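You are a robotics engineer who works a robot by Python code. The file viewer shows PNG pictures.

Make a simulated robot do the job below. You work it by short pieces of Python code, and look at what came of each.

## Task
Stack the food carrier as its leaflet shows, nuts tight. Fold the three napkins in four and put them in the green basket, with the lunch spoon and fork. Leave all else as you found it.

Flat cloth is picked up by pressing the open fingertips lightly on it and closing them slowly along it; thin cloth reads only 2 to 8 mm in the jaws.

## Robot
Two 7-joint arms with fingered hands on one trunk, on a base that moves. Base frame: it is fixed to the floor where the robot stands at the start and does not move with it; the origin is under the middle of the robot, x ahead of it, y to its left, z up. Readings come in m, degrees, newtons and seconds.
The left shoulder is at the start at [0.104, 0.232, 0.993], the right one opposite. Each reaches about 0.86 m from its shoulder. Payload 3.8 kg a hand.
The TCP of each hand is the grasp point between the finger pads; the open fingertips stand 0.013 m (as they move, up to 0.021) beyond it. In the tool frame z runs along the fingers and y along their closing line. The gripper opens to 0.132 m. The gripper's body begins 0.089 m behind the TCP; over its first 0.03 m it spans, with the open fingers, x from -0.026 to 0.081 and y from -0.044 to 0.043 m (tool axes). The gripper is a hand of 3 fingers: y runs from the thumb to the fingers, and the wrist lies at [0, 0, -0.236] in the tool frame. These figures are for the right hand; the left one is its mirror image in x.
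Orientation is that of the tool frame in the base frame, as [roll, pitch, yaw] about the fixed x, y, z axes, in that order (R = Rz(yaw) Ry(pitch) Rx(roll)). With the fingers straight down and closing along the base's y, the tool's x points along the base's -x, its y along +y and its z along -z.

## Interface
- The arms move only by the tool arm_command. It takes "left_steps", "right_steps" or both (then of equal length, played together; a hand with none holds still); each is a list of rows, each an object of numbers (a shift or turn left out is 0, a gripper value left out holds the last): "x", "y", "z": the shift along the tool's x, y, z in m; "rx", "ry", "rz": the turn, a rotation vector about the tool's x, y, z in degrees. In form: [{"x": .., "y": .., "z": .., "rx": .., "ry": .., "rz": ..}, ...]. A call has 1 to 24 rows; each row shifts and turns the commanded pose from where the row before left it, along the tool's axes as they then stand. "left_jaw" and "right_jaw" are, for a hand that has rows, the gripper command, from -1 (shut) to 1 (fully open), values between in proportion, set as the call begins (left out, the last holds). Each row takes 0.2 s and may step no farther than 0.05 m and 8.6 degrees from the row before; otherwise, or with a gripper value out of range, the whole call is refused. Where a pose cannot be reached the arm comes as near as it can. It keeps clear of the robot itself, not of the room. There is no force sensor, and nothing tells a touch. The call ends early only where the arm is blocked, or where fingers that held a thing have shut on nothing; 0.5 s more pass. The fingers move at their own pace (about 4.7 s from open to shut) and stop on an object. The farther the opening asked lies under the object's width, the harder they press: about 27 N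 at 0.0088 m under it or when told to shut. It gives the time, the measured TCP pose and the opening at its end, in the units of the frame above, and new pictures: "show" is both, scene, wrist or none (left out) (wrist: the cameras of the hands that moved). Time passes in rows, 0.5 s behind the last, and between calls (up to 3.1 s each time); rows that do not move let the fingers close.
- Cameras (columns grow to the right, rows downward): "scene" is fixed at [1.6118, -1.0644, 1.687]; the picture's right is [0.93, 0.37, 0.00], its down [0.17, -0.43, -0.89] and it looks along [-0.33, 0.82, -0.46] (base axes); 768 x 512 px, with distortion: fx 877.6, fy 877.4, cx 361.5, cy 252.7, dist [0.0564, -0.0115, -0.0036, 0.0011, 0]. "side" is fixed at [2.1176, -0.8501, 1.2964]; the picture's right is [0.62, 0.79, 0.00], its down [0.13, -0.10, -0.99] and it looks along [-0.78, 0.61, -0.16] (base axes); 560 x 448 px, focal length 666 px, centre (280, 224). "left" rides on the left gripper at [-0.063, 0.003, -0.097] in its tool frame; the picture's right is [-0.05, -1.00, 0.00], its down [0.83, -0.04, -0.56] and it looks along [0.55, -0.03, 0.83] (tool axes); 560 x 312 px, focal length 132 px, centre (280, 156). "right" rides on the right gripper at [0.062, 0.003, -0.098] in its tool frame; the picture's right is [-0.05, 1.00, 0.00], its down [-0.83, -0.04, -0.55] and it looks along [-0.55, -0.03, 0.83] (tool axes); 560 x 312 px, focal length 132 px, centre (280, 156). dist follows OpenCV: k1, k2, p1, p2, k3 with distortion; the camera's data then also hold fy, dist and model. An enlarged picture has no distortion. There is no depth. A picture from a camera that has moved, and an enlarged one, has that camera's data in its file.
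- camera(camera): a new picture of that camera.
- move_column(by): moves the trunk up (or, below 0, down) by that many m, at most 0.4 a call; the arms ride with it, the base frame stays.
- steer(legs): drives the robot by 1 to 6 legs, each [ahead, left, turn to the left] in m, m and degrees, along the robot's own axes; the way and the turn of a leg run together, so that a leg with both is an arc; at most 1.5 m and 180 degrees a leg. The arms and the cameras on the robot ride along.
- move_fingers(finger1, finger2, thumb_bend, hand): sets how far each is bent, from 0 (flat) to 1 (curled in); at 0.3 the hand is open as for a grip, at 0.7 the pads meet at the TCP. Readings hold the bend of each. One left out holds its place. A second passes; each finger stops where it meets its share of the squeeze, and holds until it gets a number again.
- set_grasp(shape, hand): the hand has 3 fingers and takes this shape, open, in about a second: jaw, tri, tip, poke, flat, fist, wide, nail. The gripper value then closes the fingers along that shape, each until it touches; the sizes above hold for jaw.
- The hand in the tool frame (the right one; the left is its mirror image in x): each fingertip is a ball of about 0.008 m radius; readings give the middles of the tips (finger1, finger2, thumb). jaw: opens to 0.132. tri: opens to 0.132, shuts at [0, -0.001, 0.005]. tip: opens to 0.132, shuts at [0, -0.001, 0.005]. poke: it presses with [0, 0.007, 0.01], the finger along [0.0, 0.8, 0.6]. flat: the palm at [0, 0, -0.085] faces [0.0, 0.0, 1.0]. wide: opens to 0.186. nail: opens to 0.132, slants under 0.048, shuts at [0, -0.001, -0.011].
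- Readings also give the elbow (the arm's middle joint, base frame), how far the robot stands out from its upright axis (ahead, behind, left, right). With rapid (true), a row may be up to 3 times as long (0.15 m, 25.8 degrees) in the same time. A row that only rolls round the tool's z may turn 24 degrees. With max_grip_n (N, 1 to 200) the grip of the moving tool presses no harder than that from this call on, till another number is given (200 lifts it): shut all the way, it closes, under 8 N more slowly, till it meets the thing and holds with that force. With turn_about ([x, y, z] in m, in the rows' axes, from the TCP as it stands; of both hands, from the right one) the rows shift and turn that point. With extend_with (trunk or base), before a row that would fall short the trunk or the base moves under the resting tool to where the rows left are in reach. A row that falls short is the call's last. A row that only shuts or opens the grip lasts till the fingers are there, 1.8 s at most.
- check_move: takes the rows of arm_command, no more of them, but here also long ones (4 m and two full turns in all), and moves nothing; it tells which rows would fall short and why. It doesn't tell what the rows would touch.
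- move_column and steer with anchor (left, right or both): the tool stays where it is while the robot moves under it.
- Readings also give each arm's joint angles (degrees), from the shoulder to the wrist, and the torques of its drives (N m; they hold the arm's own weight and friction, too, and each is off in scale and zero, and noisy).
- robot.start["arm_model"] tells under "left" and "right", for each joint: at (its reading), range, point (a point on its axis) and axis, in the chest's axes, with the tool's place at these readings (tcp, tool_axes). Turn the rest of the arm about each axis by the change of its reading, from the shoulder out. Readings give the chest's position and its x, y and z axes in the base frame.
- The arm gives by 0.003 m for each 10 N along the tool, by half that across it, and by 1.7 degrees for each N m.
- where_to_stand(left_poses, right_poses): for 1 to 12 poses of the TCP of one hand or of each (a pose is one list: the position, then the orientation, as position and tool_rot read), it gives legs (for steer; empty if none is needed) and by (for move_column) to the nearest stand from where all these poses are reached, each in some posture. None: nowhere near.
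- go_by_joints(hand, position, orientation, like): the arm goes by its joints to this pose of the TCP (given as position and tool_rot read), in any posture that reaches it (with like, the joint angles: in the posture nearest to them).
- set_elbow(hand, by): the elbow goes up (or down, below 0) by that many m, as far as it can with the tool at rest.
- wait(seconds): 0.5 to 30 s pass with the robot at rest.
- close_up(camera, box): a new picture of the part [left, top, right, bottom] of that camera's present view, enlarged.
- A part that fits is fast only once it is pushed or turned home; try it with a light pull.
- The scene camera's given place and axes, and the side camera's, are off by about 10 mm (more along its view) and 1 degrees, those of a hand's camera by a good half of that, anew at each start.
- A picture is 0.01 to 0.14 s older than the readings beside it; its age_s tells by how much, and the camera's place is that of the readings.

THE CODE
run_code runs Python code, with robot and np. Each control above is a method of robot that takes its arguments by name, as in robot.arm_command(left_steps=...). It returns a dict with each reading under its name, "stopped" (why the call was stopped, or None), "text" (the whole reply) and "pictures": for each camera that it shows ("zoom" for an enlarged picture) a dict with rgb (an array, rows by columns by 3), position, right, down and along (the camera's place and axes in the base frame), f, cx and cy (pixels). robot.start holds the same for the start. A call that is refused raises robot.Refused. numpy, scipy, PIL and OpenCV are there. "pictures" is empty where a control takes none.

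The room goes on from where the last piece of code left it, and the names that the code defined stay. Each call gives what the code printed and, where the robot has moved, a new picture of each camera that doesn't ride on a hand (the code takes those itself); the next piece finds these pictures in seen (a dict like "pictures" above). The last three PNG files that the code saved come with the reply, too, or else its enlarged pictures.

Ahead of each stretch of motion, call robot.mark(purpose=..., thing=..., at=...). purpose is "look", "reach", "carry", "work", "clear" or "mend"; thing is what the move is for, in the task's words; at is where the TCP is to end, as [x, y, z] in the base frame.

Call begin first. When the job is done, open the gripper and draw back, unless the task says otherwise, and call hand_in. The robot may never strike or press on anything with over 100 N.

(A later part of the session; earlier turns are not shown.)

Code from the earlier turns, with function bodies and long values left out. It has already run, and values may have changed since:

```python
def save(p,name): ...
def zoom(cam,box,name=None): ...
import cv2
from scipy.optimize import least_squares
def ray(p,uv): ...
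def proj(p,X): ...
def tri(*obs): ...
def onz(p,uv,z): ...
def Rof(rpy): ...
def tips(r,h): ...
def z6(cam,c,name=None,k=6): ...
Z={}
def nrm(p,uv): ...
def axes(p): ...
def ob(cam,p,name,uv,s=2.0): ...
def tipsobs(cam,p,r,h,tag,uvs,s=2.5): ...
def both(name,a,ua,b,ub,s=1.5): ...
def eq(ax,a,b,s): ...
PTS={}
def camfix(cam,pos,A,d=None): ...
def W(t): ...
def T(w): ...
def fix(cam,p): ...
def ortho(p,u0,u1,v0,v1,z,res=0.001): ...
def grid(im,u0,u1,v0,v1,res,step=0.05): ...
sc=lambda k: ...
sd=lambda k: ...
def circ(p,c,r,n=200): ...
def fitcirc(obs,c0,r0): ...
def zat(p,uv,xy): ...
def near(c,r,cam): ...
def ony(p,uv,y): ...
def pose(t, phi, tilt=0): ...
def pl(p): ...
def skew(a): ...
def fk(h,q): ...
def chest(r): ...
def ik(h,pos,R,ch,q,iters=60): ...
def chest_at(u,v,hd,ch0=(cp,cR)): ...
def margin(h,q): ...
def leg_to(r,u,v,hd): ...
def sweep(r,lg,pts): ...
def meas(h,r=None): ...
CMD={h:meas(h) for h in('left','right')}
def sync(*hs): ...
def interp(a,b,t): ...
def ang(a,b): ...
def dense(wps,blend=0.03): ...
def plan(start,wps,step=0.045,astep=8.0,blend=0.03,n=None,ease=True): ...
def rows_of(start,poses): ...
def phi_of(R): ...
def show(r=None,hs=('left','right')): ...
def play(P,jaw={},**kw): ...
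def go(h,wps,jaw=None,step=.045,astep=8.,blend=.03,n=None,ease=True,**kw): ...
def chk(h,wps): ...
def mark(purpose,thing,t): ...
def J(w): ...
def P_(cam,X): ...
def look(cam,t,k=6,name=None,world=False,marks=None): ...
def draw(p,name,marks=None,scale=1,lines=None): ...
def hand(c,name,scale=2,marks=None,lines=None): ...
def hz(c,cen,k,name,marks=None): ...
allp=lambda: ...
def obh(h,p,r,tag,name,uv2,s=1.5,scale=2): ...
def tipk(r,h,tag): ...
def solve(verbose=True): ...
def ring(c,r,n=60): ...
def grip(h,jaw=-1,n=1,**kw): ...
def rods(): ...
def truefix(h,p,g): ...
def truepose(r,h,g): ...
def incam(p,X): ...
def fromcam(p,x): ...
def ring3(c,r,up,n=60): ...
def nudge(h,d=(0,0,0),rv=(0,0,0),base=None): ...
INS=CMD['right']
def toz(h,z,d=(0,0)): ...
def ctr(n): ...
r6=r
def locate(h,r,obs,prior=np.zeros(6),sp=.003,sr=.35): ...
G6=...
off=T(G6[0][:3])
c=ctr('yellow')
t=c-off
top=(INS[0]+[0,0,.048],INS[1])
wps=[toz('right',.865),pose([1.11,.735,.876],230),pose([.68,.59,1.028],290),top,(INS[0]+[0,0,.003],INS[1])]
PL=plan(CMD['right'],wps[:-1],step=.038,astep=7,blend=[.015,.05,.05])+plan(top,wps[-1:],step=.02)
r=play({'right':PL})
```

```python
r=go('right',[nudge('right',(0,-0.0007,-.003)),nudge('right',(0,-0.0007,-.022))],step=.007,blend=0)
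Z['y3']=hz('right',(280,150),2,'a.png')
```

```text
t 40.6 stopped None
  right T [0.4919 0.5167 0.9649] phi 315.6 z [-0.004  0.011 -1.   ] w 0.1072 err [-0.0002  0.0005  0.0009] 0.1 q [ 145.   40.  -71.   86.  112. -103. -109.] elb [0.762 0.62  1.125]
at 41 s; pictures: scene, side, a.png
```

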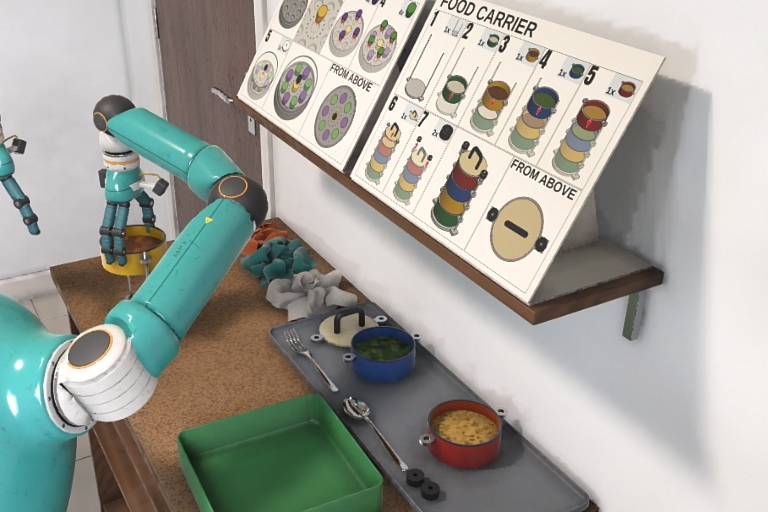

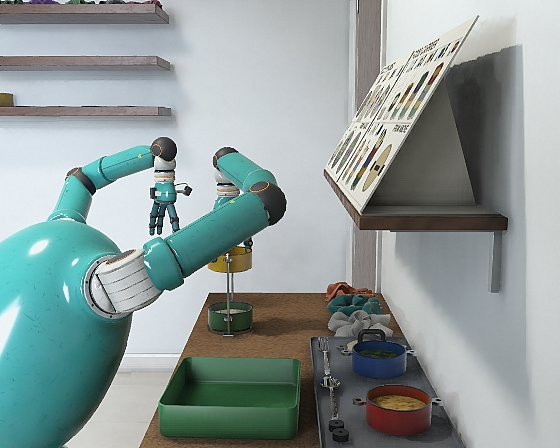

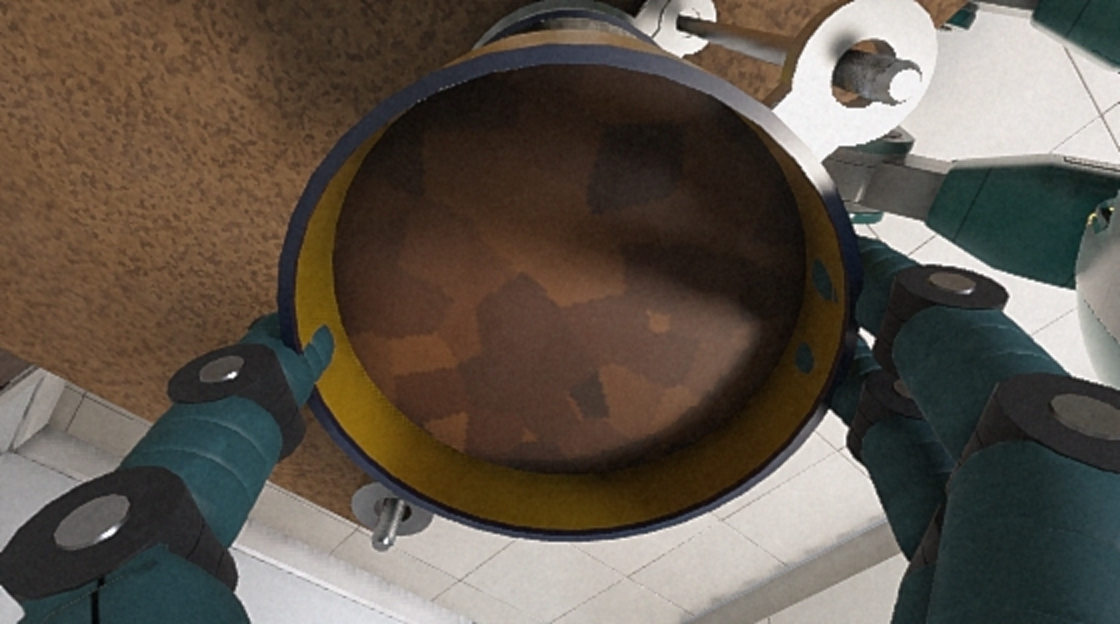

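```python
def seat(z,d=(0,0)):
    a=toz('right',z+.009,d);return play({'right':plan(CMD['right'],[a],step=.024)+plan(a,[toz('right',z,d)],step=.004)})
r=seat(.8552,(0,-.0003));print(r['right_joint torques'])
Z['y4']=hz('right',(280,150),2,'a.png')
p=look('side',[.49,.52,.82],6,None);draw(fix('side',p),'c.png',[PTS['tabB1'],PTS['tabB2']],2)
```

```text
t 42.8 stopped None
  right T [0.4924 0.5163 0.8566] phi 315.5 z [-0.003  0.01  -1.   ] w 0.1072 err [0.0002 0.0004 0.0014] 0.2 q [ 136.   40.  -77.   97.  105.  -92. -105.] elb [0.763 0.642 1.074]
[18.67, 3.17, 6.39, -2.24, -0.08, 0.11, -0.08]
at 43 s; pictures: scene, side, a.png, c.png
```

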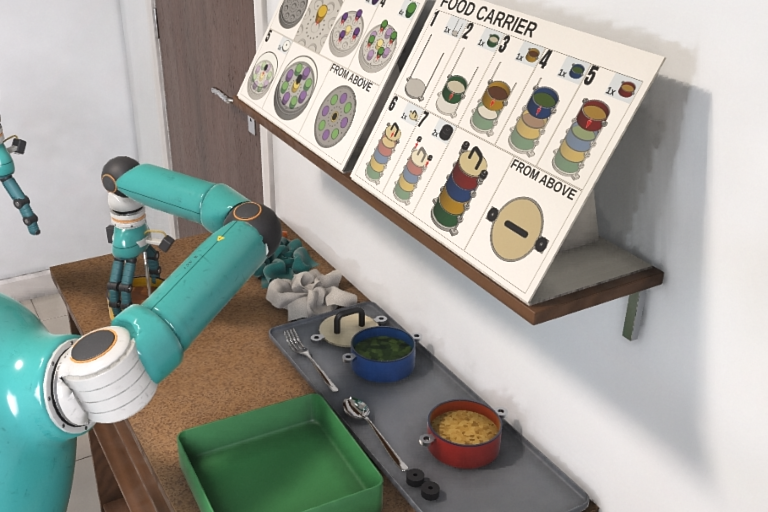

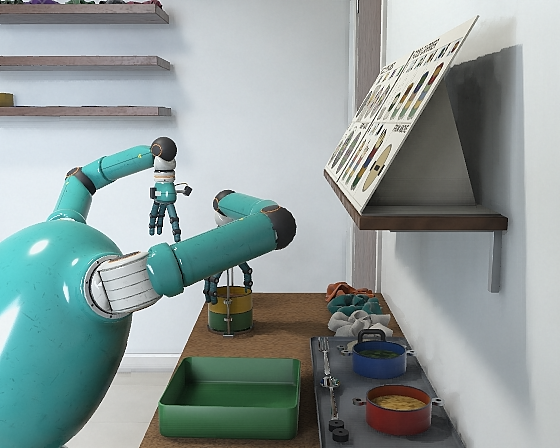

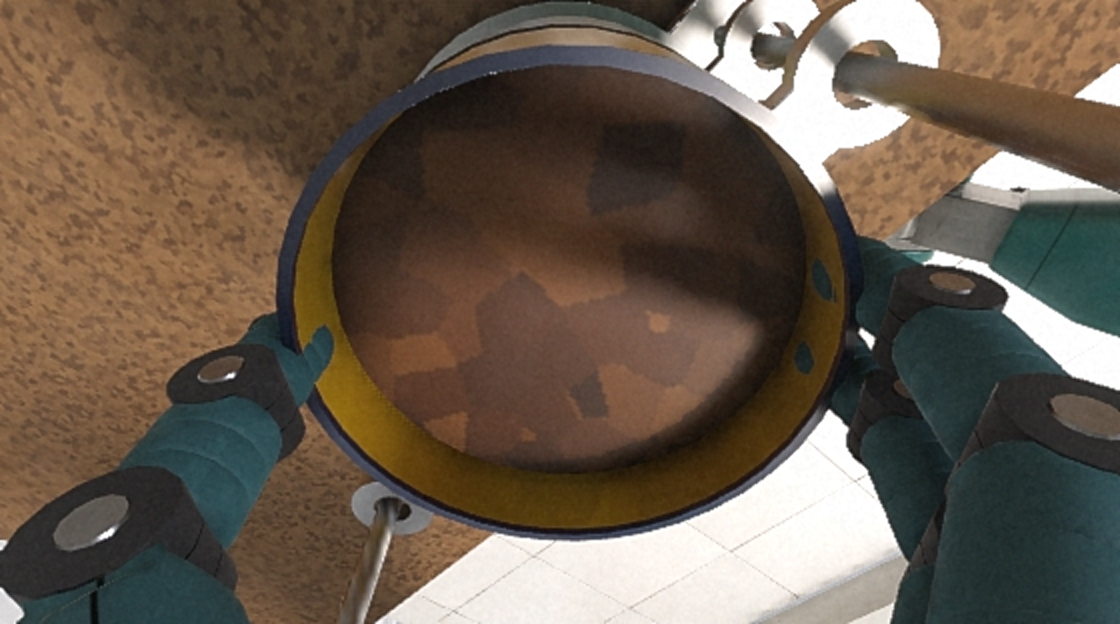

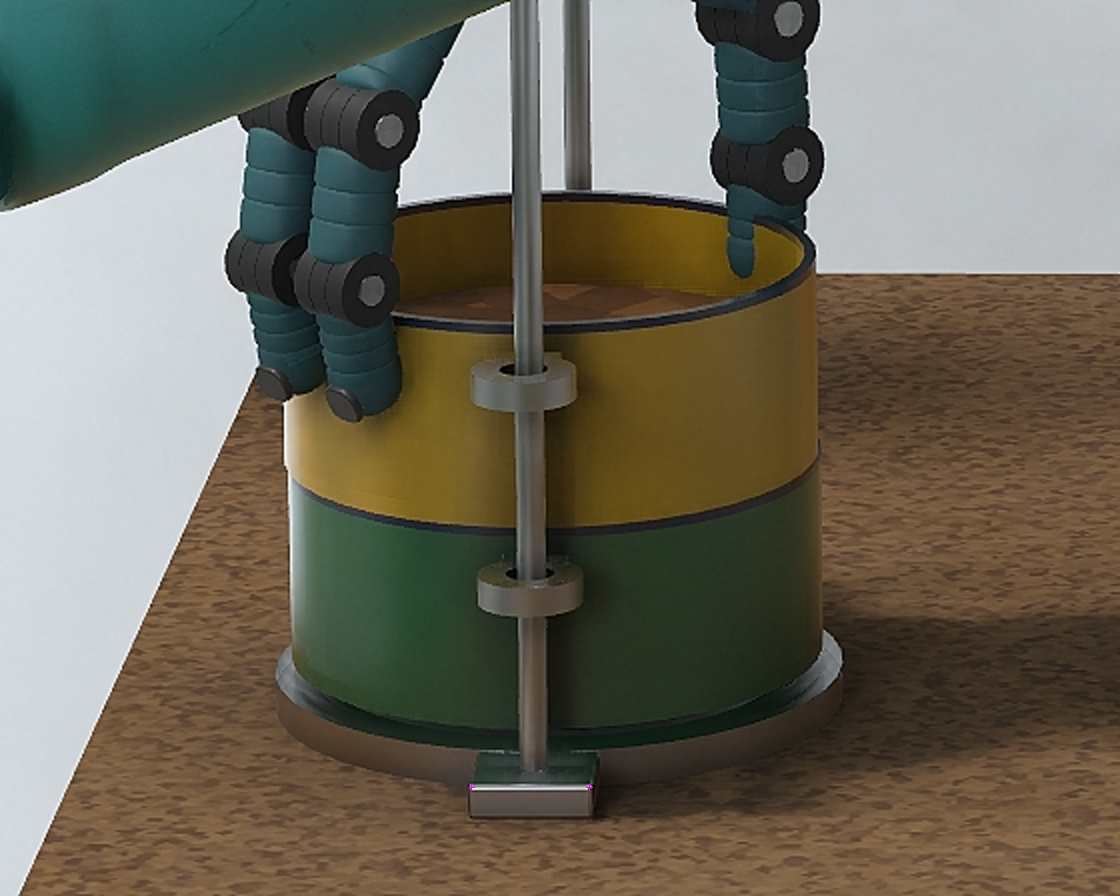

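```python
mark('clear','yellow tin',[.492,.517,1.0])
r=grip('right',1)
c=ctr('blue');print(c)
mark('reach','blue tin',[c[0],c[1],.806])
wps=[toz('right',1.012),pose([.62,.58,1.005],292),pose([.75,.725,.87],243),pose([c[0]-.003,c[1]-.004,.838],225)]
r=go('right',wps,step=.048,astep=8.4,blend=[.018,.05,.05]);r9=r
Z['r9a']=hz('right',(295,135),2.3,'a.png',allp())
```

```text
t 44.1 stopped None
  right T [0.4923 0.5164 0.8556] phi 315.5 z [-0.003  0.01  -1.   ] w 0.1318 err [0.0001 0.0005 0.0004] 0.2 q [ 136.   40.  -77.   97.  105.  -92. -105.] elb [0.763 0.642 1.074]
[0.7956 0.8671 0.81  ]
t 47.9 stopped None
  right T [0.7931 0.8639 0.839 ] phi 224.9 z [ 0.002 -0.002 -1.   ] w 0.132 err [0.0005 0.0008 0.001 ] 0.2 q [126.  86. -86.  79. 103. -92. -81.] elb [1.017 0.667 1.059]
at 48 s; pictures: scene, side, a.png
```

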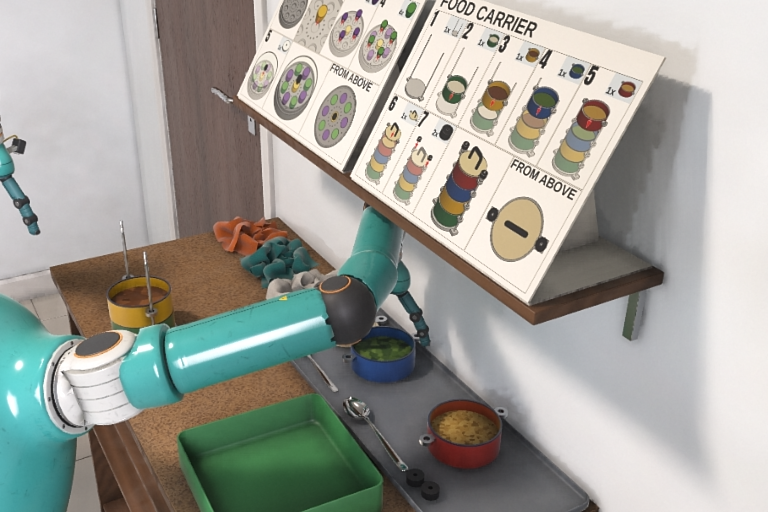

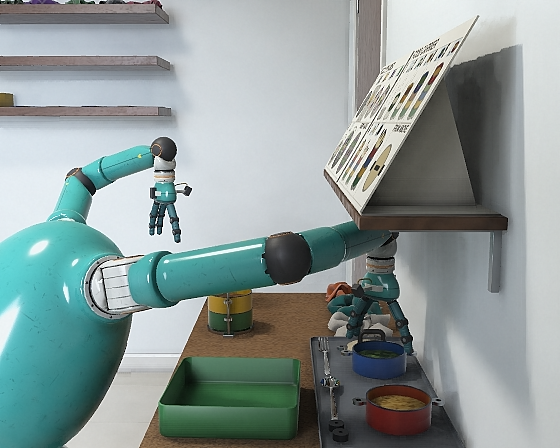

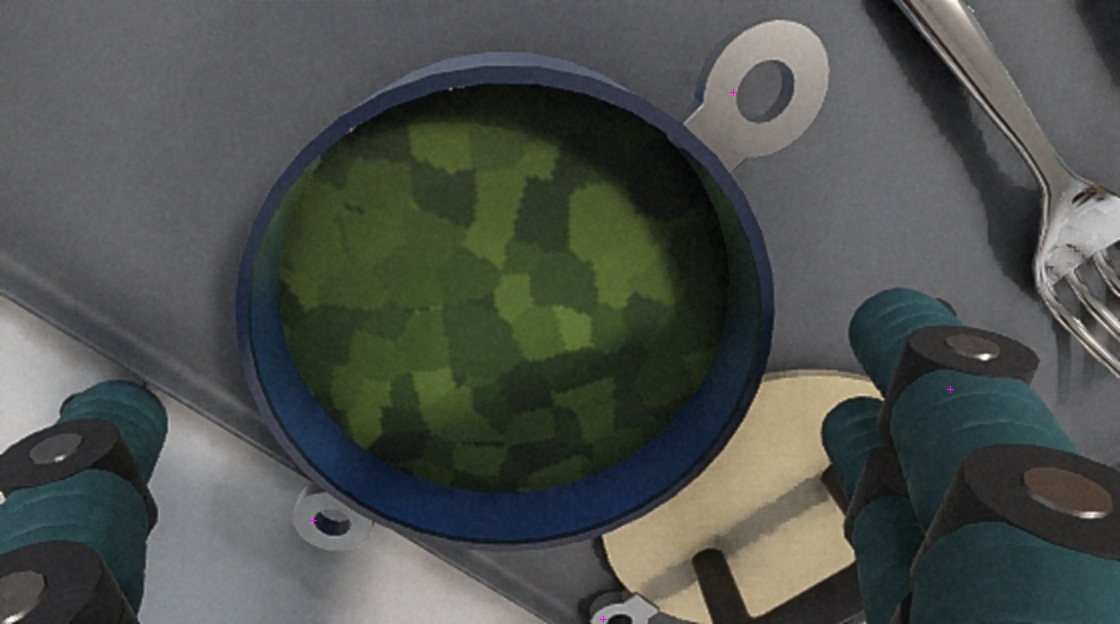

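```python
G9=locate('right',r9,[(Z['r9a'],'blueF',(765,91)),(Z['r9a'],'blueB',(332,522)),(Z['r9a'],'lidB',(621,621))])
off=T(G9[0][:3]);c=ctr('blue');t=c-off
assert np.abs(off).max()<.009
r=go('right',[pose([t[0],t[1],.826],225),pose([t[0],t[1],.8065-off[2]],225)],step=.015,blend=.008)
r=grip('right')
Z['b1']=hz('right',(280,150),2,'a.png')
assert .103<r['right_width']<.113
INS=(INS[0]+W([0,-.0006,0]),INS[1]);top=(INS[0]+[0,0,.048],INS[1])
mark('carry','blue tin',[.492,.517,.901])
wps=[toz('right',.865),pose([.79,.73,.878],238),pose([.675,.60,1.028],288),top]
PL=plan(CMD['right'],wps,step=.038,astep=7,blend=[.015,.04,.04])+plan(top,[(INS[0]+[0,0,.003],INS[1])],step=.02)
r=play({'right':PL})
Z['b2']=hz('right',(280,150),2,'b.png')
p=look('side',[.49,.52,.985],6,None);draw(fix('side',p),'c.png',rods(),2)
```

```text
offset [ 0.004   0.0038 -0.0012] [ 0.07 -0.18 -0.19] res [ 0.  -0.1  0.3  0.3 -0.9 -0.1]
t 49.1 stopped None
  right T [0.7915 0.8637 0.8089] phi 224.9 z [ 0.001 -0.001 -1.   ] w 0.132 err [-0.0002  0.0004  0.0012] 0.1 q [122.  86. -86.  80. 103. -88. -80.] elb [1.019 0.669 1.049]
t 50.9 stopped None
  right T [0.7915 0.8639 0.8087] phi 224.9 z [ 0.001 -0.001 -1.   ] w 0.1075 err [-0.0001  0.0006  0.001 ] 0.1 q [122.  86. -86.  80. 103. -88. -80.] elb [1.019 0.669 1.049]
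t 55.7 stopped None
  right T [0.4918 0.5172 0.9861] phi 315.4 z [-0.004  0.011 -1.   ] w 0.1069 err [-0.0004  0.0009  0.0001] 0.3 q [ 147.   39.  -72.   84.  114. -104. -110.] elb [0.761 0.614 1.137]
at 56 s; pictures: scene, side, a.png, b.png, c.png
```

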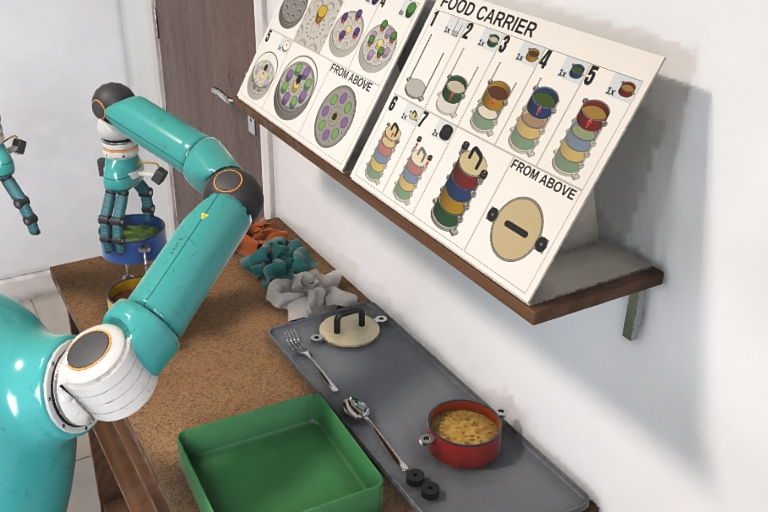

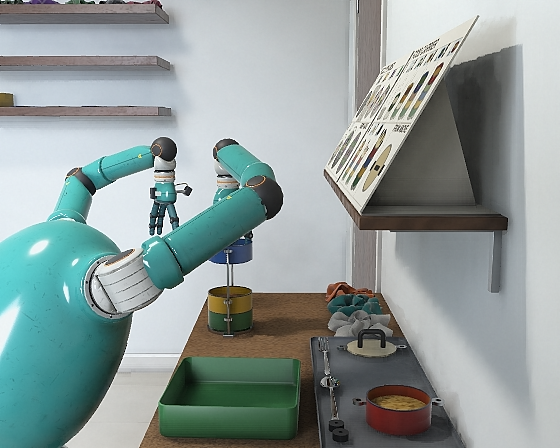

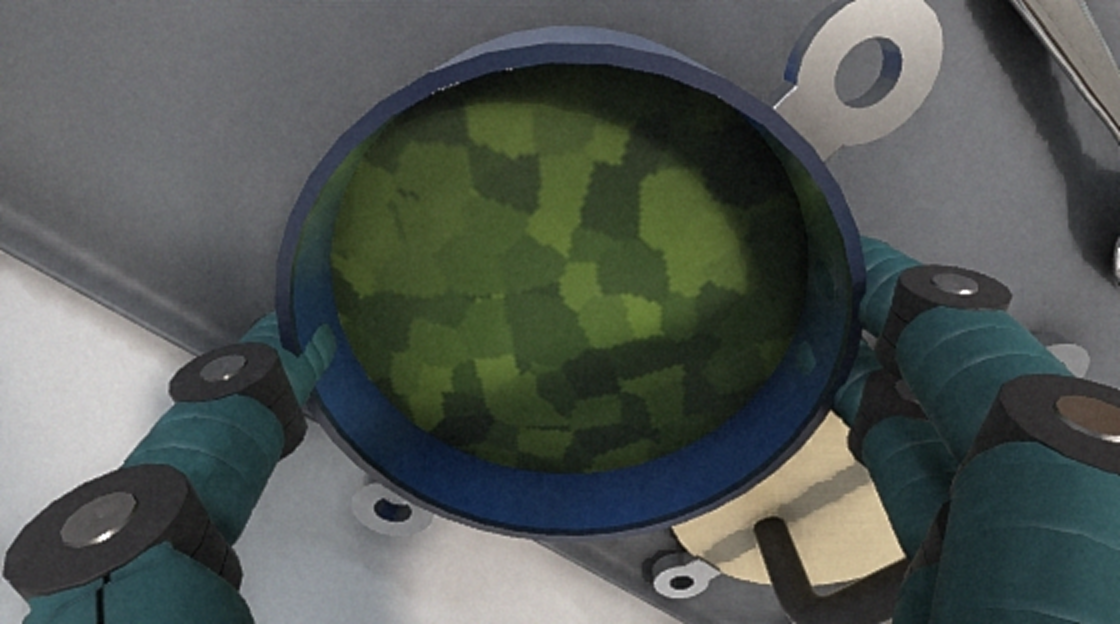

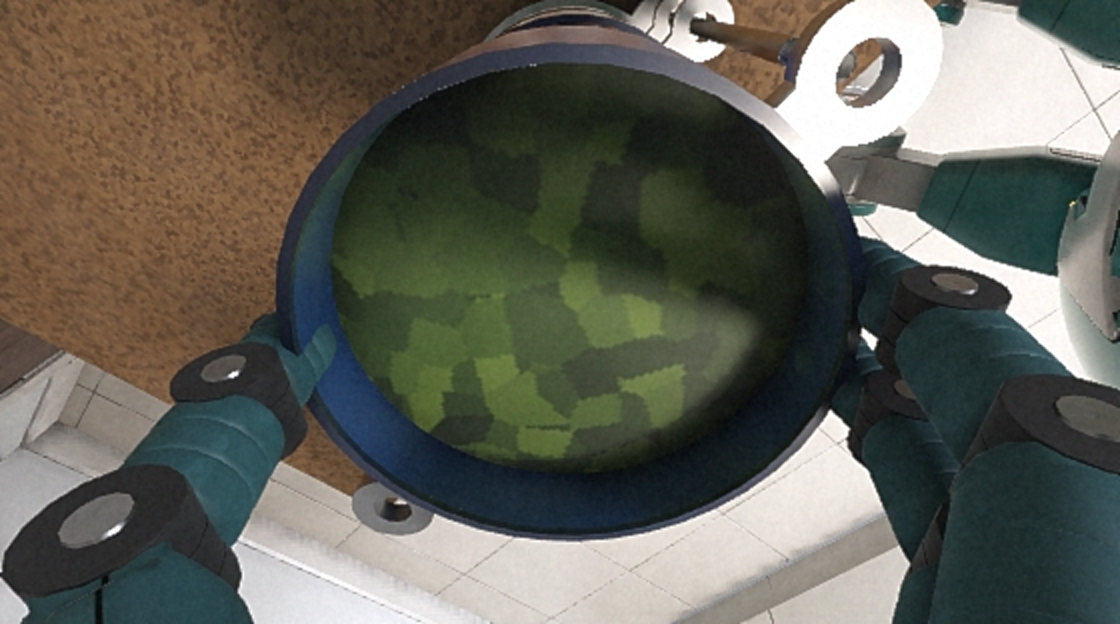

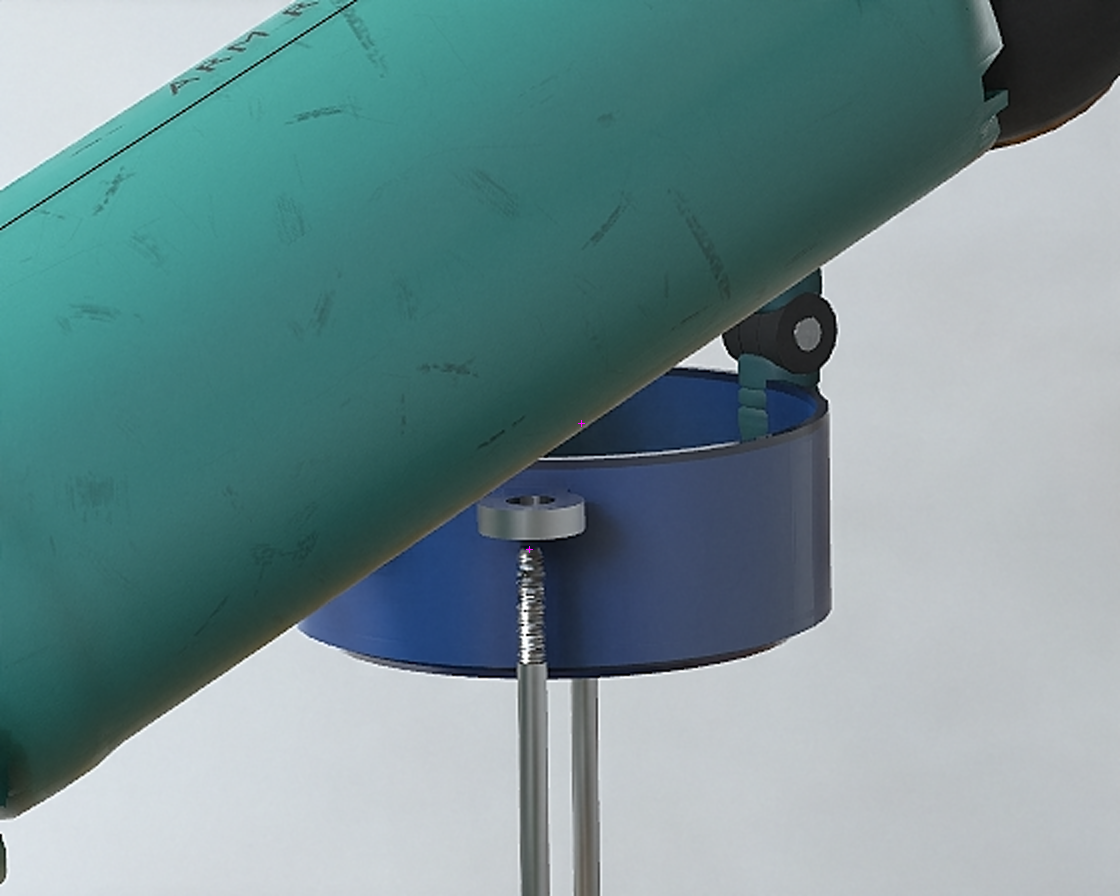

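```python
r=go('right',[nudge('right',(0,-0.0003,-.003),(0,0,.2)),nudge('right',(0,-0.0003,-.022),(0,0,.2))],step=.007,blend=0)
Z['b3']=hz('right',(280,150),2,'a.png')
def same(p,q): 
    m=np.zeros((312,560),np.uint8);cv2.ellipse(m,(285,146),(100,75),0,0,360,1,-1)
    f=lambda x:cv2.cvtColor(x['rgb'],cv2.COLOR_RGB2GRAY).astype(np.float32)
    a,b=f(p)[70:222,185:385],f(q)[70:222,185:385]
    hp=lambda x:x-cv2.GaussianBlur(x,(0,0),4)
    return cv2.phaseCorrelate(hp(a),hp(b))
s=same(Z['b2'],Z['b3']);print(s)
if np.abs(s[0]).max()<1.5 and abs(r['right_position'][2]-CMD['right'][0][2])<.0017:
    r=seat(.9002,(0,0));print(r['right_joint torques'])
    p=look('side',[.49,.52,.85],6,None);draw(fix('side',p),'c.png',[PTS['tabB1'],PTS['tabB2']],2)
```

```text
t 57.2 stopped None
  right T [0.4913 0.5164 0.9644] phi 315.7 z [-0.004  0.011 -1.   ] w 0.1067 err [-0.0008  0.0005  0.0004] 0.2 q [ 145.   40.  -72.   86.  113. -102. -109.] elb [0.761 0.62  1.126]
((-0.4076165182798661, 0.16971116974387712), 0.917347609758377)
t 58.9 stopped None
  right T [0.4921 0.5168 0.9009] phi 315.7 z [-0.003  0.012 -1.   ] w 0.1064 err [-0.0001  0.0008  0.0007] 0.2 q [ 140.   40.  -75.   93.  108.  -96. -106.] elb [0.763 0.635 1.096]
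[20.55, 4.39, 7.04, -2.93, -0.01, 0.08, -0.13]
at 59 s; pictures: scene, side, a.png, c.png
```

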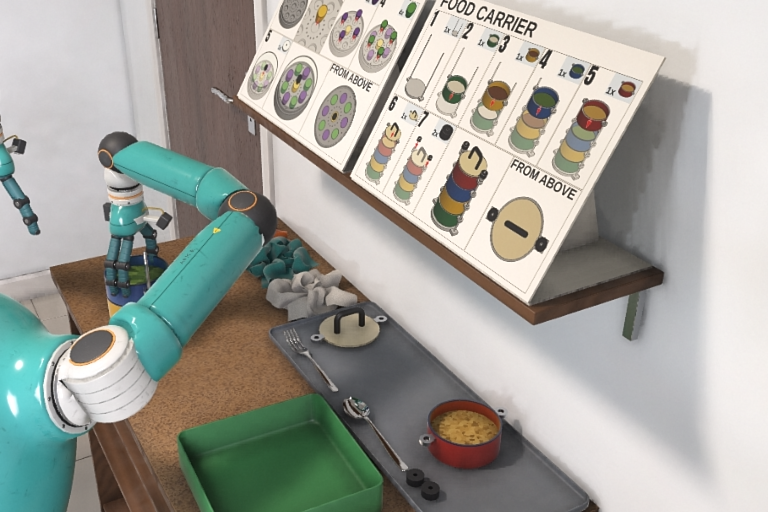

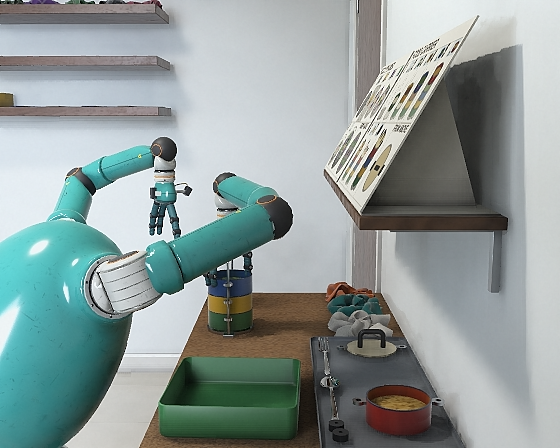

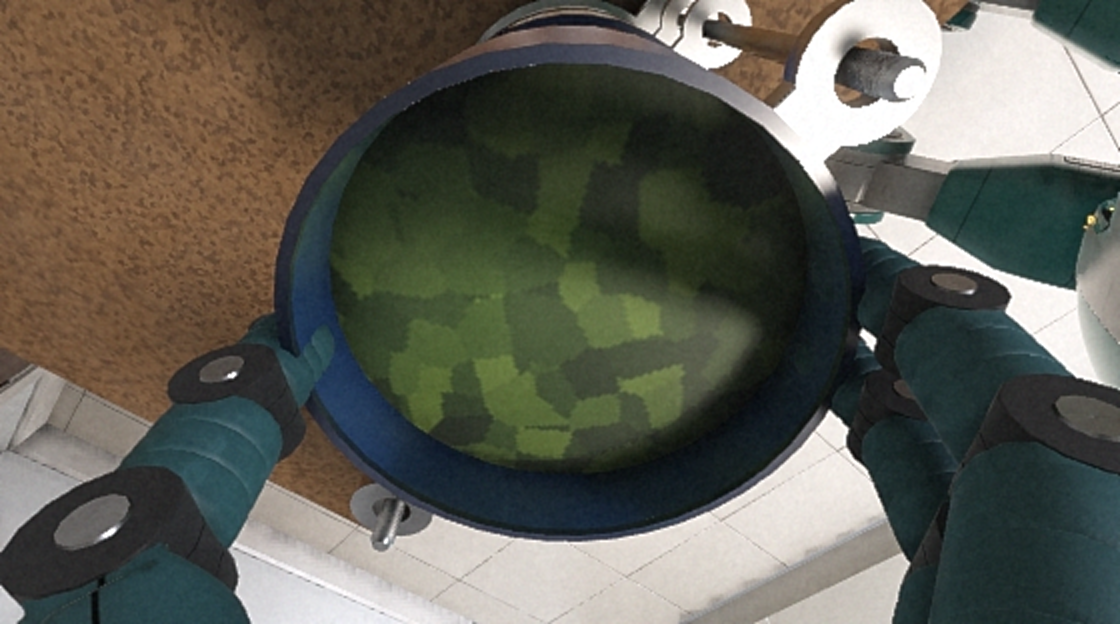

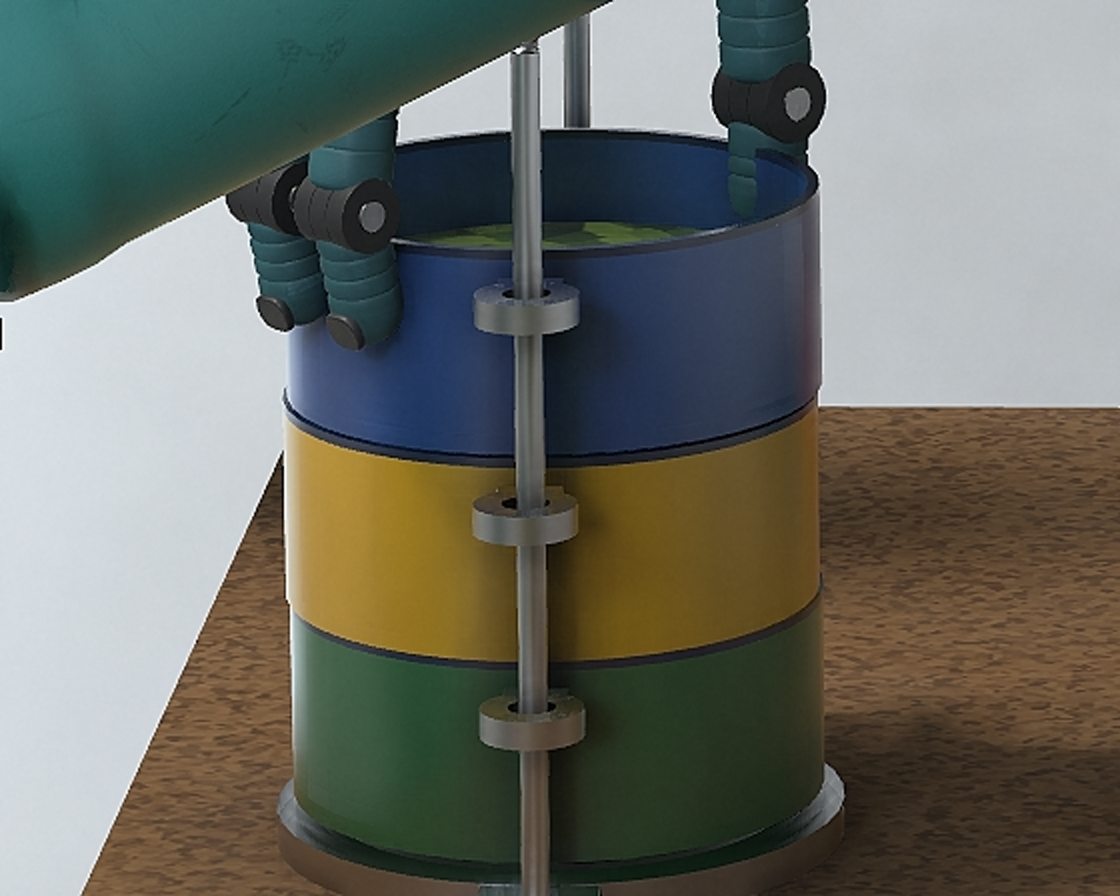

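```python
mark('clear','blue tin',[.492,.517,1.0])
r=play({'right':[toz('right',.8996)]},{'right':1})
if r['right_width']<.128: r=grip('right',1)
c=ctr('red');print(c)
mark('reach','red tin',[c[0],c[1],.806])
wps=[toz('right',1.012),pose([.66,.58,1.005],292),pose([.92,.69,.885],240),pose([1.0,.75,.858],228),pose([c[0]-.0057,c[1]-.0018,.838],225)]
r=go('right',wps,step=.048,astep=8.4,blend=[.018,.06,.06,.05]);r10=r
Z['r10a']=hz('right',(295,135),2.3,'a.png',allp())
```

```text
t 60.1 stopped None
  right T [0.492  0.5167 0.8998] phi 315.7 z [-0.004  0.011 -1.   ] w 0.132 err [-0.0002  0.0007  0.0002] 0.2 q [ 139.   40.  -75.   93.  108.  -96. -106.] elb [0.764 0.635 1.095]
[1.0476 0.8682 0.81  ]
t 64.3 stopped None
  right T [1.0424 0.8665 0.8388] phi 224.9 z [ 0.     0.005 -1.   ] w 0.132 err [0.0005 0.0001 0.0008] 0.3 q [ 120.  114.  -89.   78.  105.  -90. -110.] elb [1.144 0.584 1.064]
at 64 s; pictures: scene, side, a.png
```

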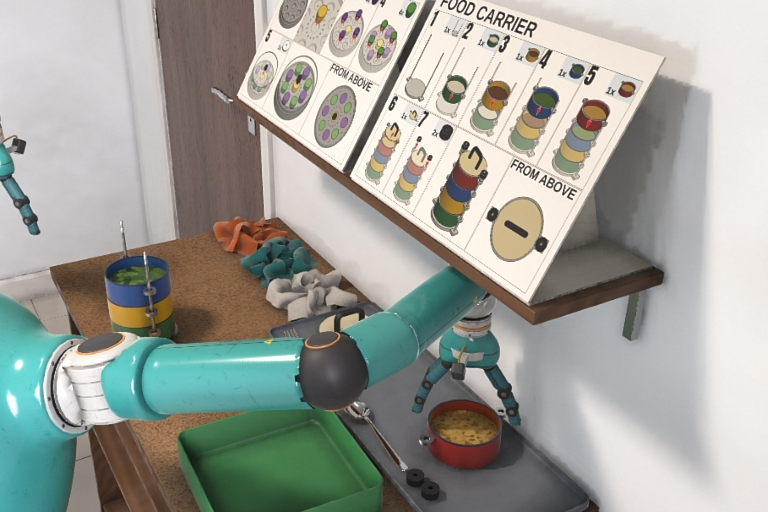

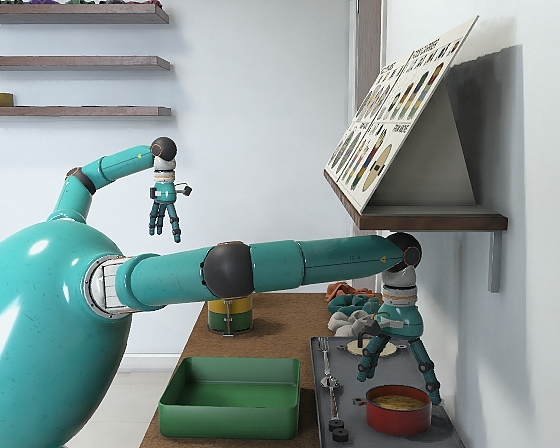

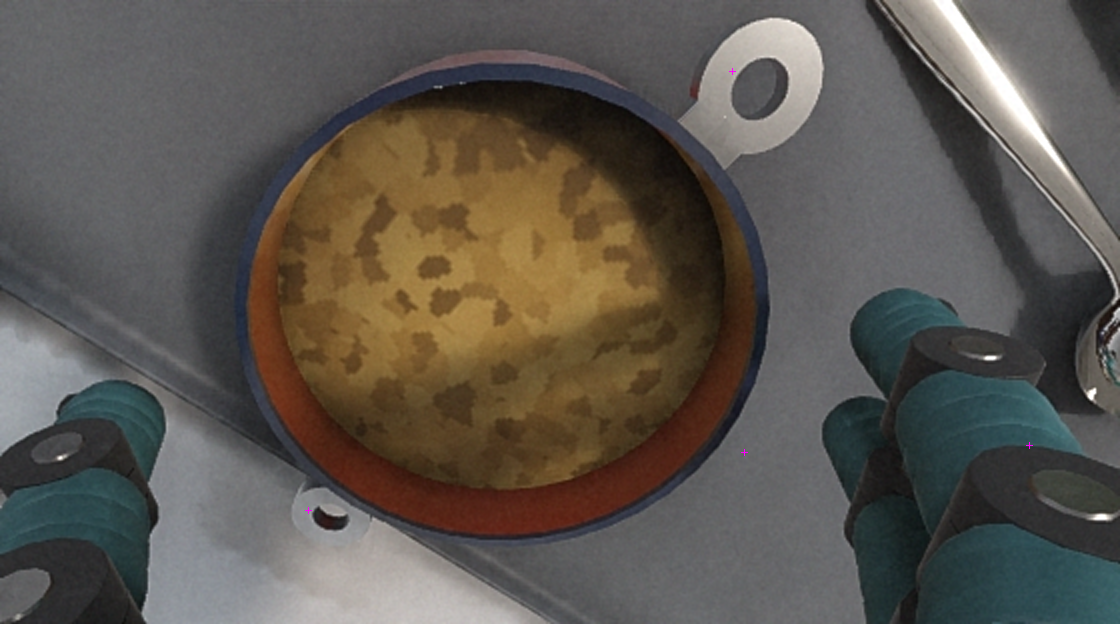

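```python
G10=locate('right',r10,[(Z['r10a'],'redF',(760,88)),(Z['r10a'],'redB',(331,517))],prior=(G9[0]+G6[0])/2)
off=T(G10[0][:3]);c=ctr('red');t=c-off
assert np.abs(off).max()<.009
r=go('right',[pose([t[0],t[1],.826],225),pose([t[0],t[1],.8062-off[2]],225)],step=.015,blend=.008)
r=grip('right')
assert .103<r['right_width']<.113
INS=nudge('right',(0,-.0003,0),(0,0,.2),base=INS);top=(INS[0]+[0,0,.048],INS[1])
mark('carry','red tin',[.492,.517,.946])
wps=[toz('right',.862),pose([.99,.73,.878],233),pose([.68,.59,1.028],290),top]
PL=plan(CMD['right'],wps,step=.038,astep=7,blend=[.015,.05,.05])+plan(top,[(INS[0]+[0,0,.003],INS[1])],step=.02)
r=play({'right':PL})
Z['d2']=hz('right',(280,150),2,'b.png')
p=look('side',[.49,.52,.985],6,None);draw(fix('side',p),'c.png',rods(),2)
```

```text
offset [ 0.0061  0.0017 -0.0001] [ 0.15 -0.29 -0.11] res [ 0.   0.  -0.1 -0. ]
t 65.5 stopped None
  right T [1.0413 0.8671 0.8065] phi 224.9 z [-0.001  0.006 -1.   ] w 0.132 err [-0.0002  0.0006  0.0002] 0.4 q [ 116.  113.  -91.   79.  106.  -84. -110.] elb [1.143 0.585 1.061]
t 67.2 stopped None
  right T [1.0417 0.867  0.807 ] phi 224.9 z [-0.001  0.006 -1.   ] w 0.1064 err [0.0001 0.0005 0.0007] 0.4 q [ 117.  113.  -91.   79.  106.  -85. -110.] elb [1.143 0.585 1.061]
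t 73.1 stopped None
  right T [0.4918 0.5164 0.9863] phi 315.7 z [-0.004  0.009 -1.   ] w 0.1058 err [-0.0004  0.0004  0.0003] 0.2 q [ 146.   39.  -70.   84.  113. -105. -110.] elb [0.759 0.615 1.132]
at 73 s; pictures: scene, side, b.png, c.png
```

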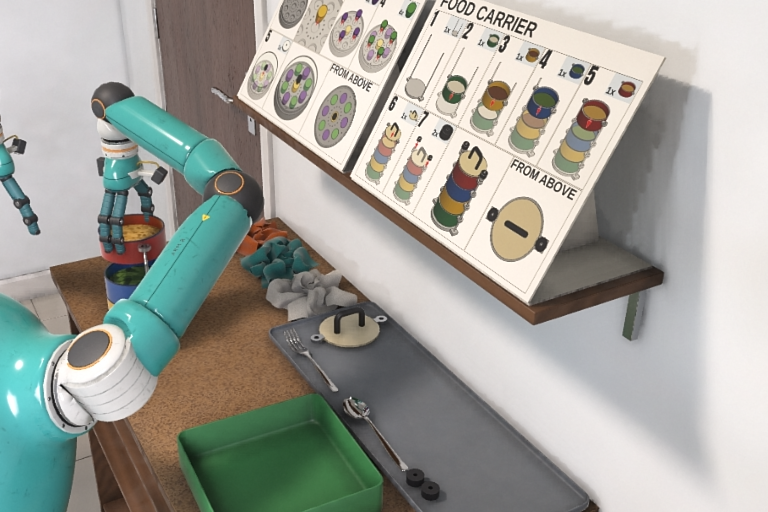

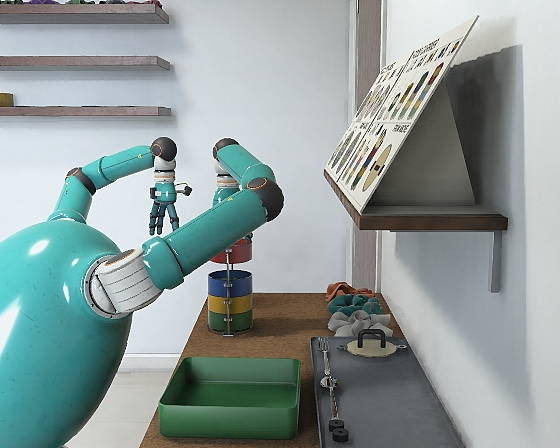

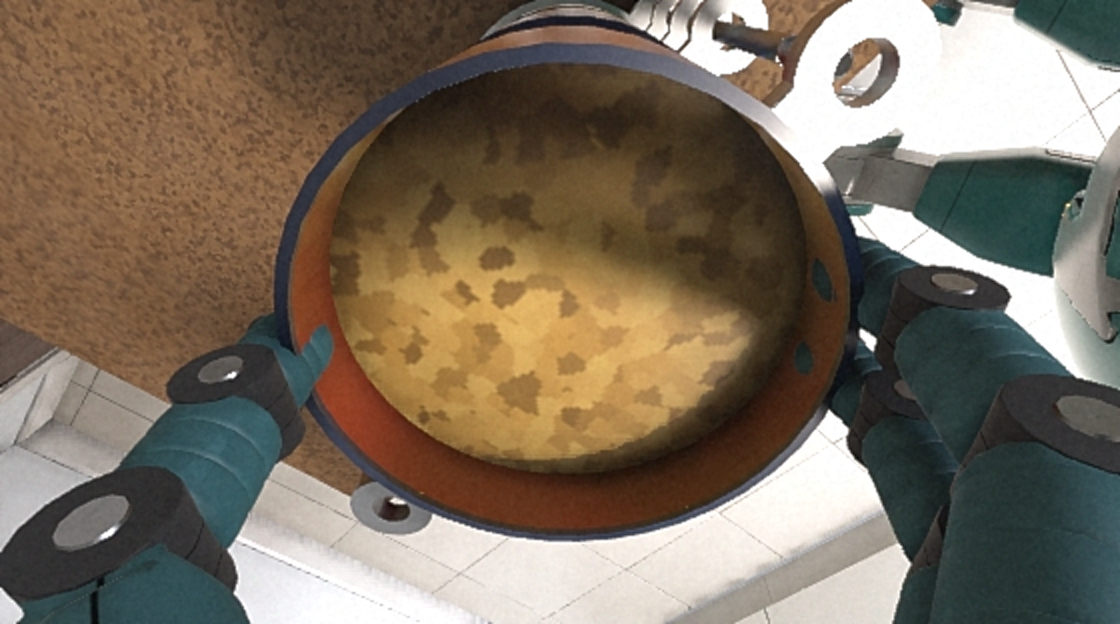

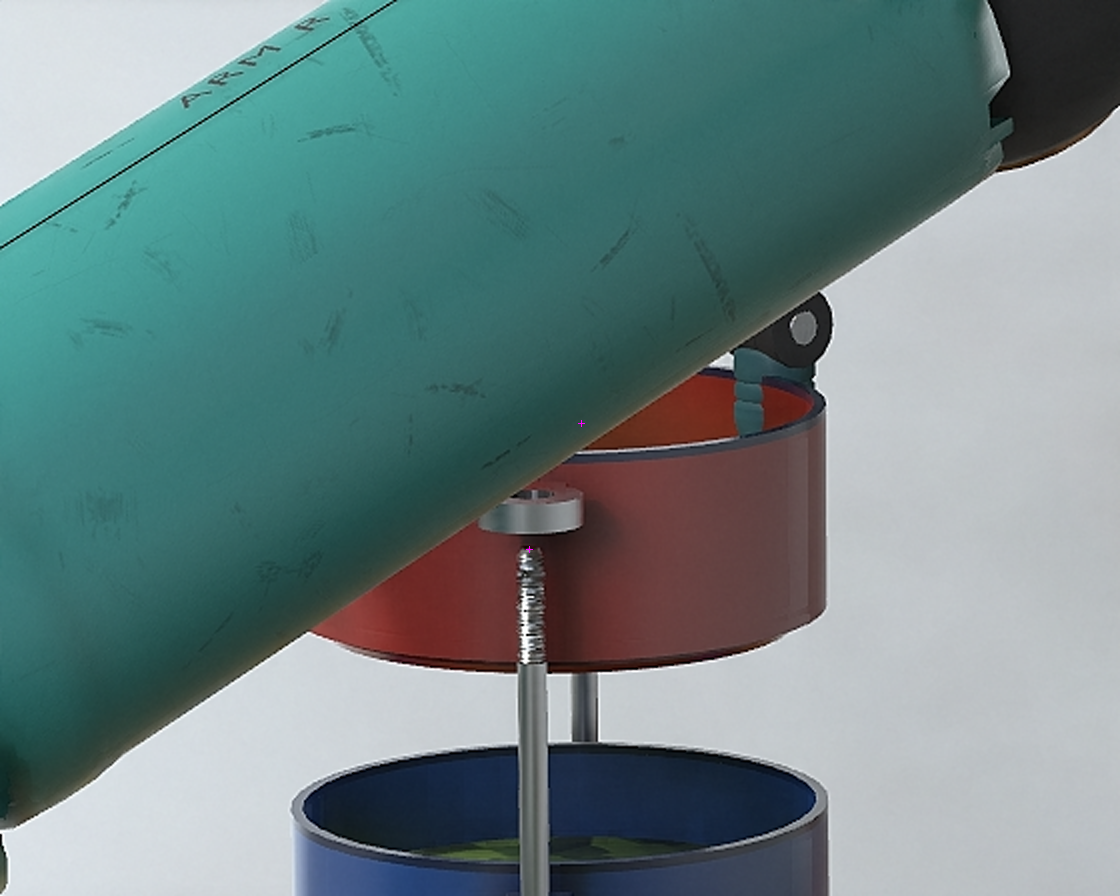

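```python
r=go('right',[toz('right',.9432)],step=.006)
print(r['right_joint torques'])
Z['d3']=hz('right',(280,150),2,'a.png')
p=look('side',[.49,.52,.92],6,None);draw(fix('side',p),'c.png',None,2)
```

```text
t 75.2 stopped None
  right T [0.4913 0.5171 0.944 ] phi 315.6 z [-0.004  0.009 -1.   ] w 0.1058 err [-0.0008  0.0011  0.0008] 0.3 q [ 142.   40.  -72.   89.  111. -101. -108.] elb [0.761 0.626 1.113]
[20.27, 4.09, 6.81, -2.01, 0.03, 0.05, -0.05]
at 75 s; pictures: scene, side, a.png, c.png
```

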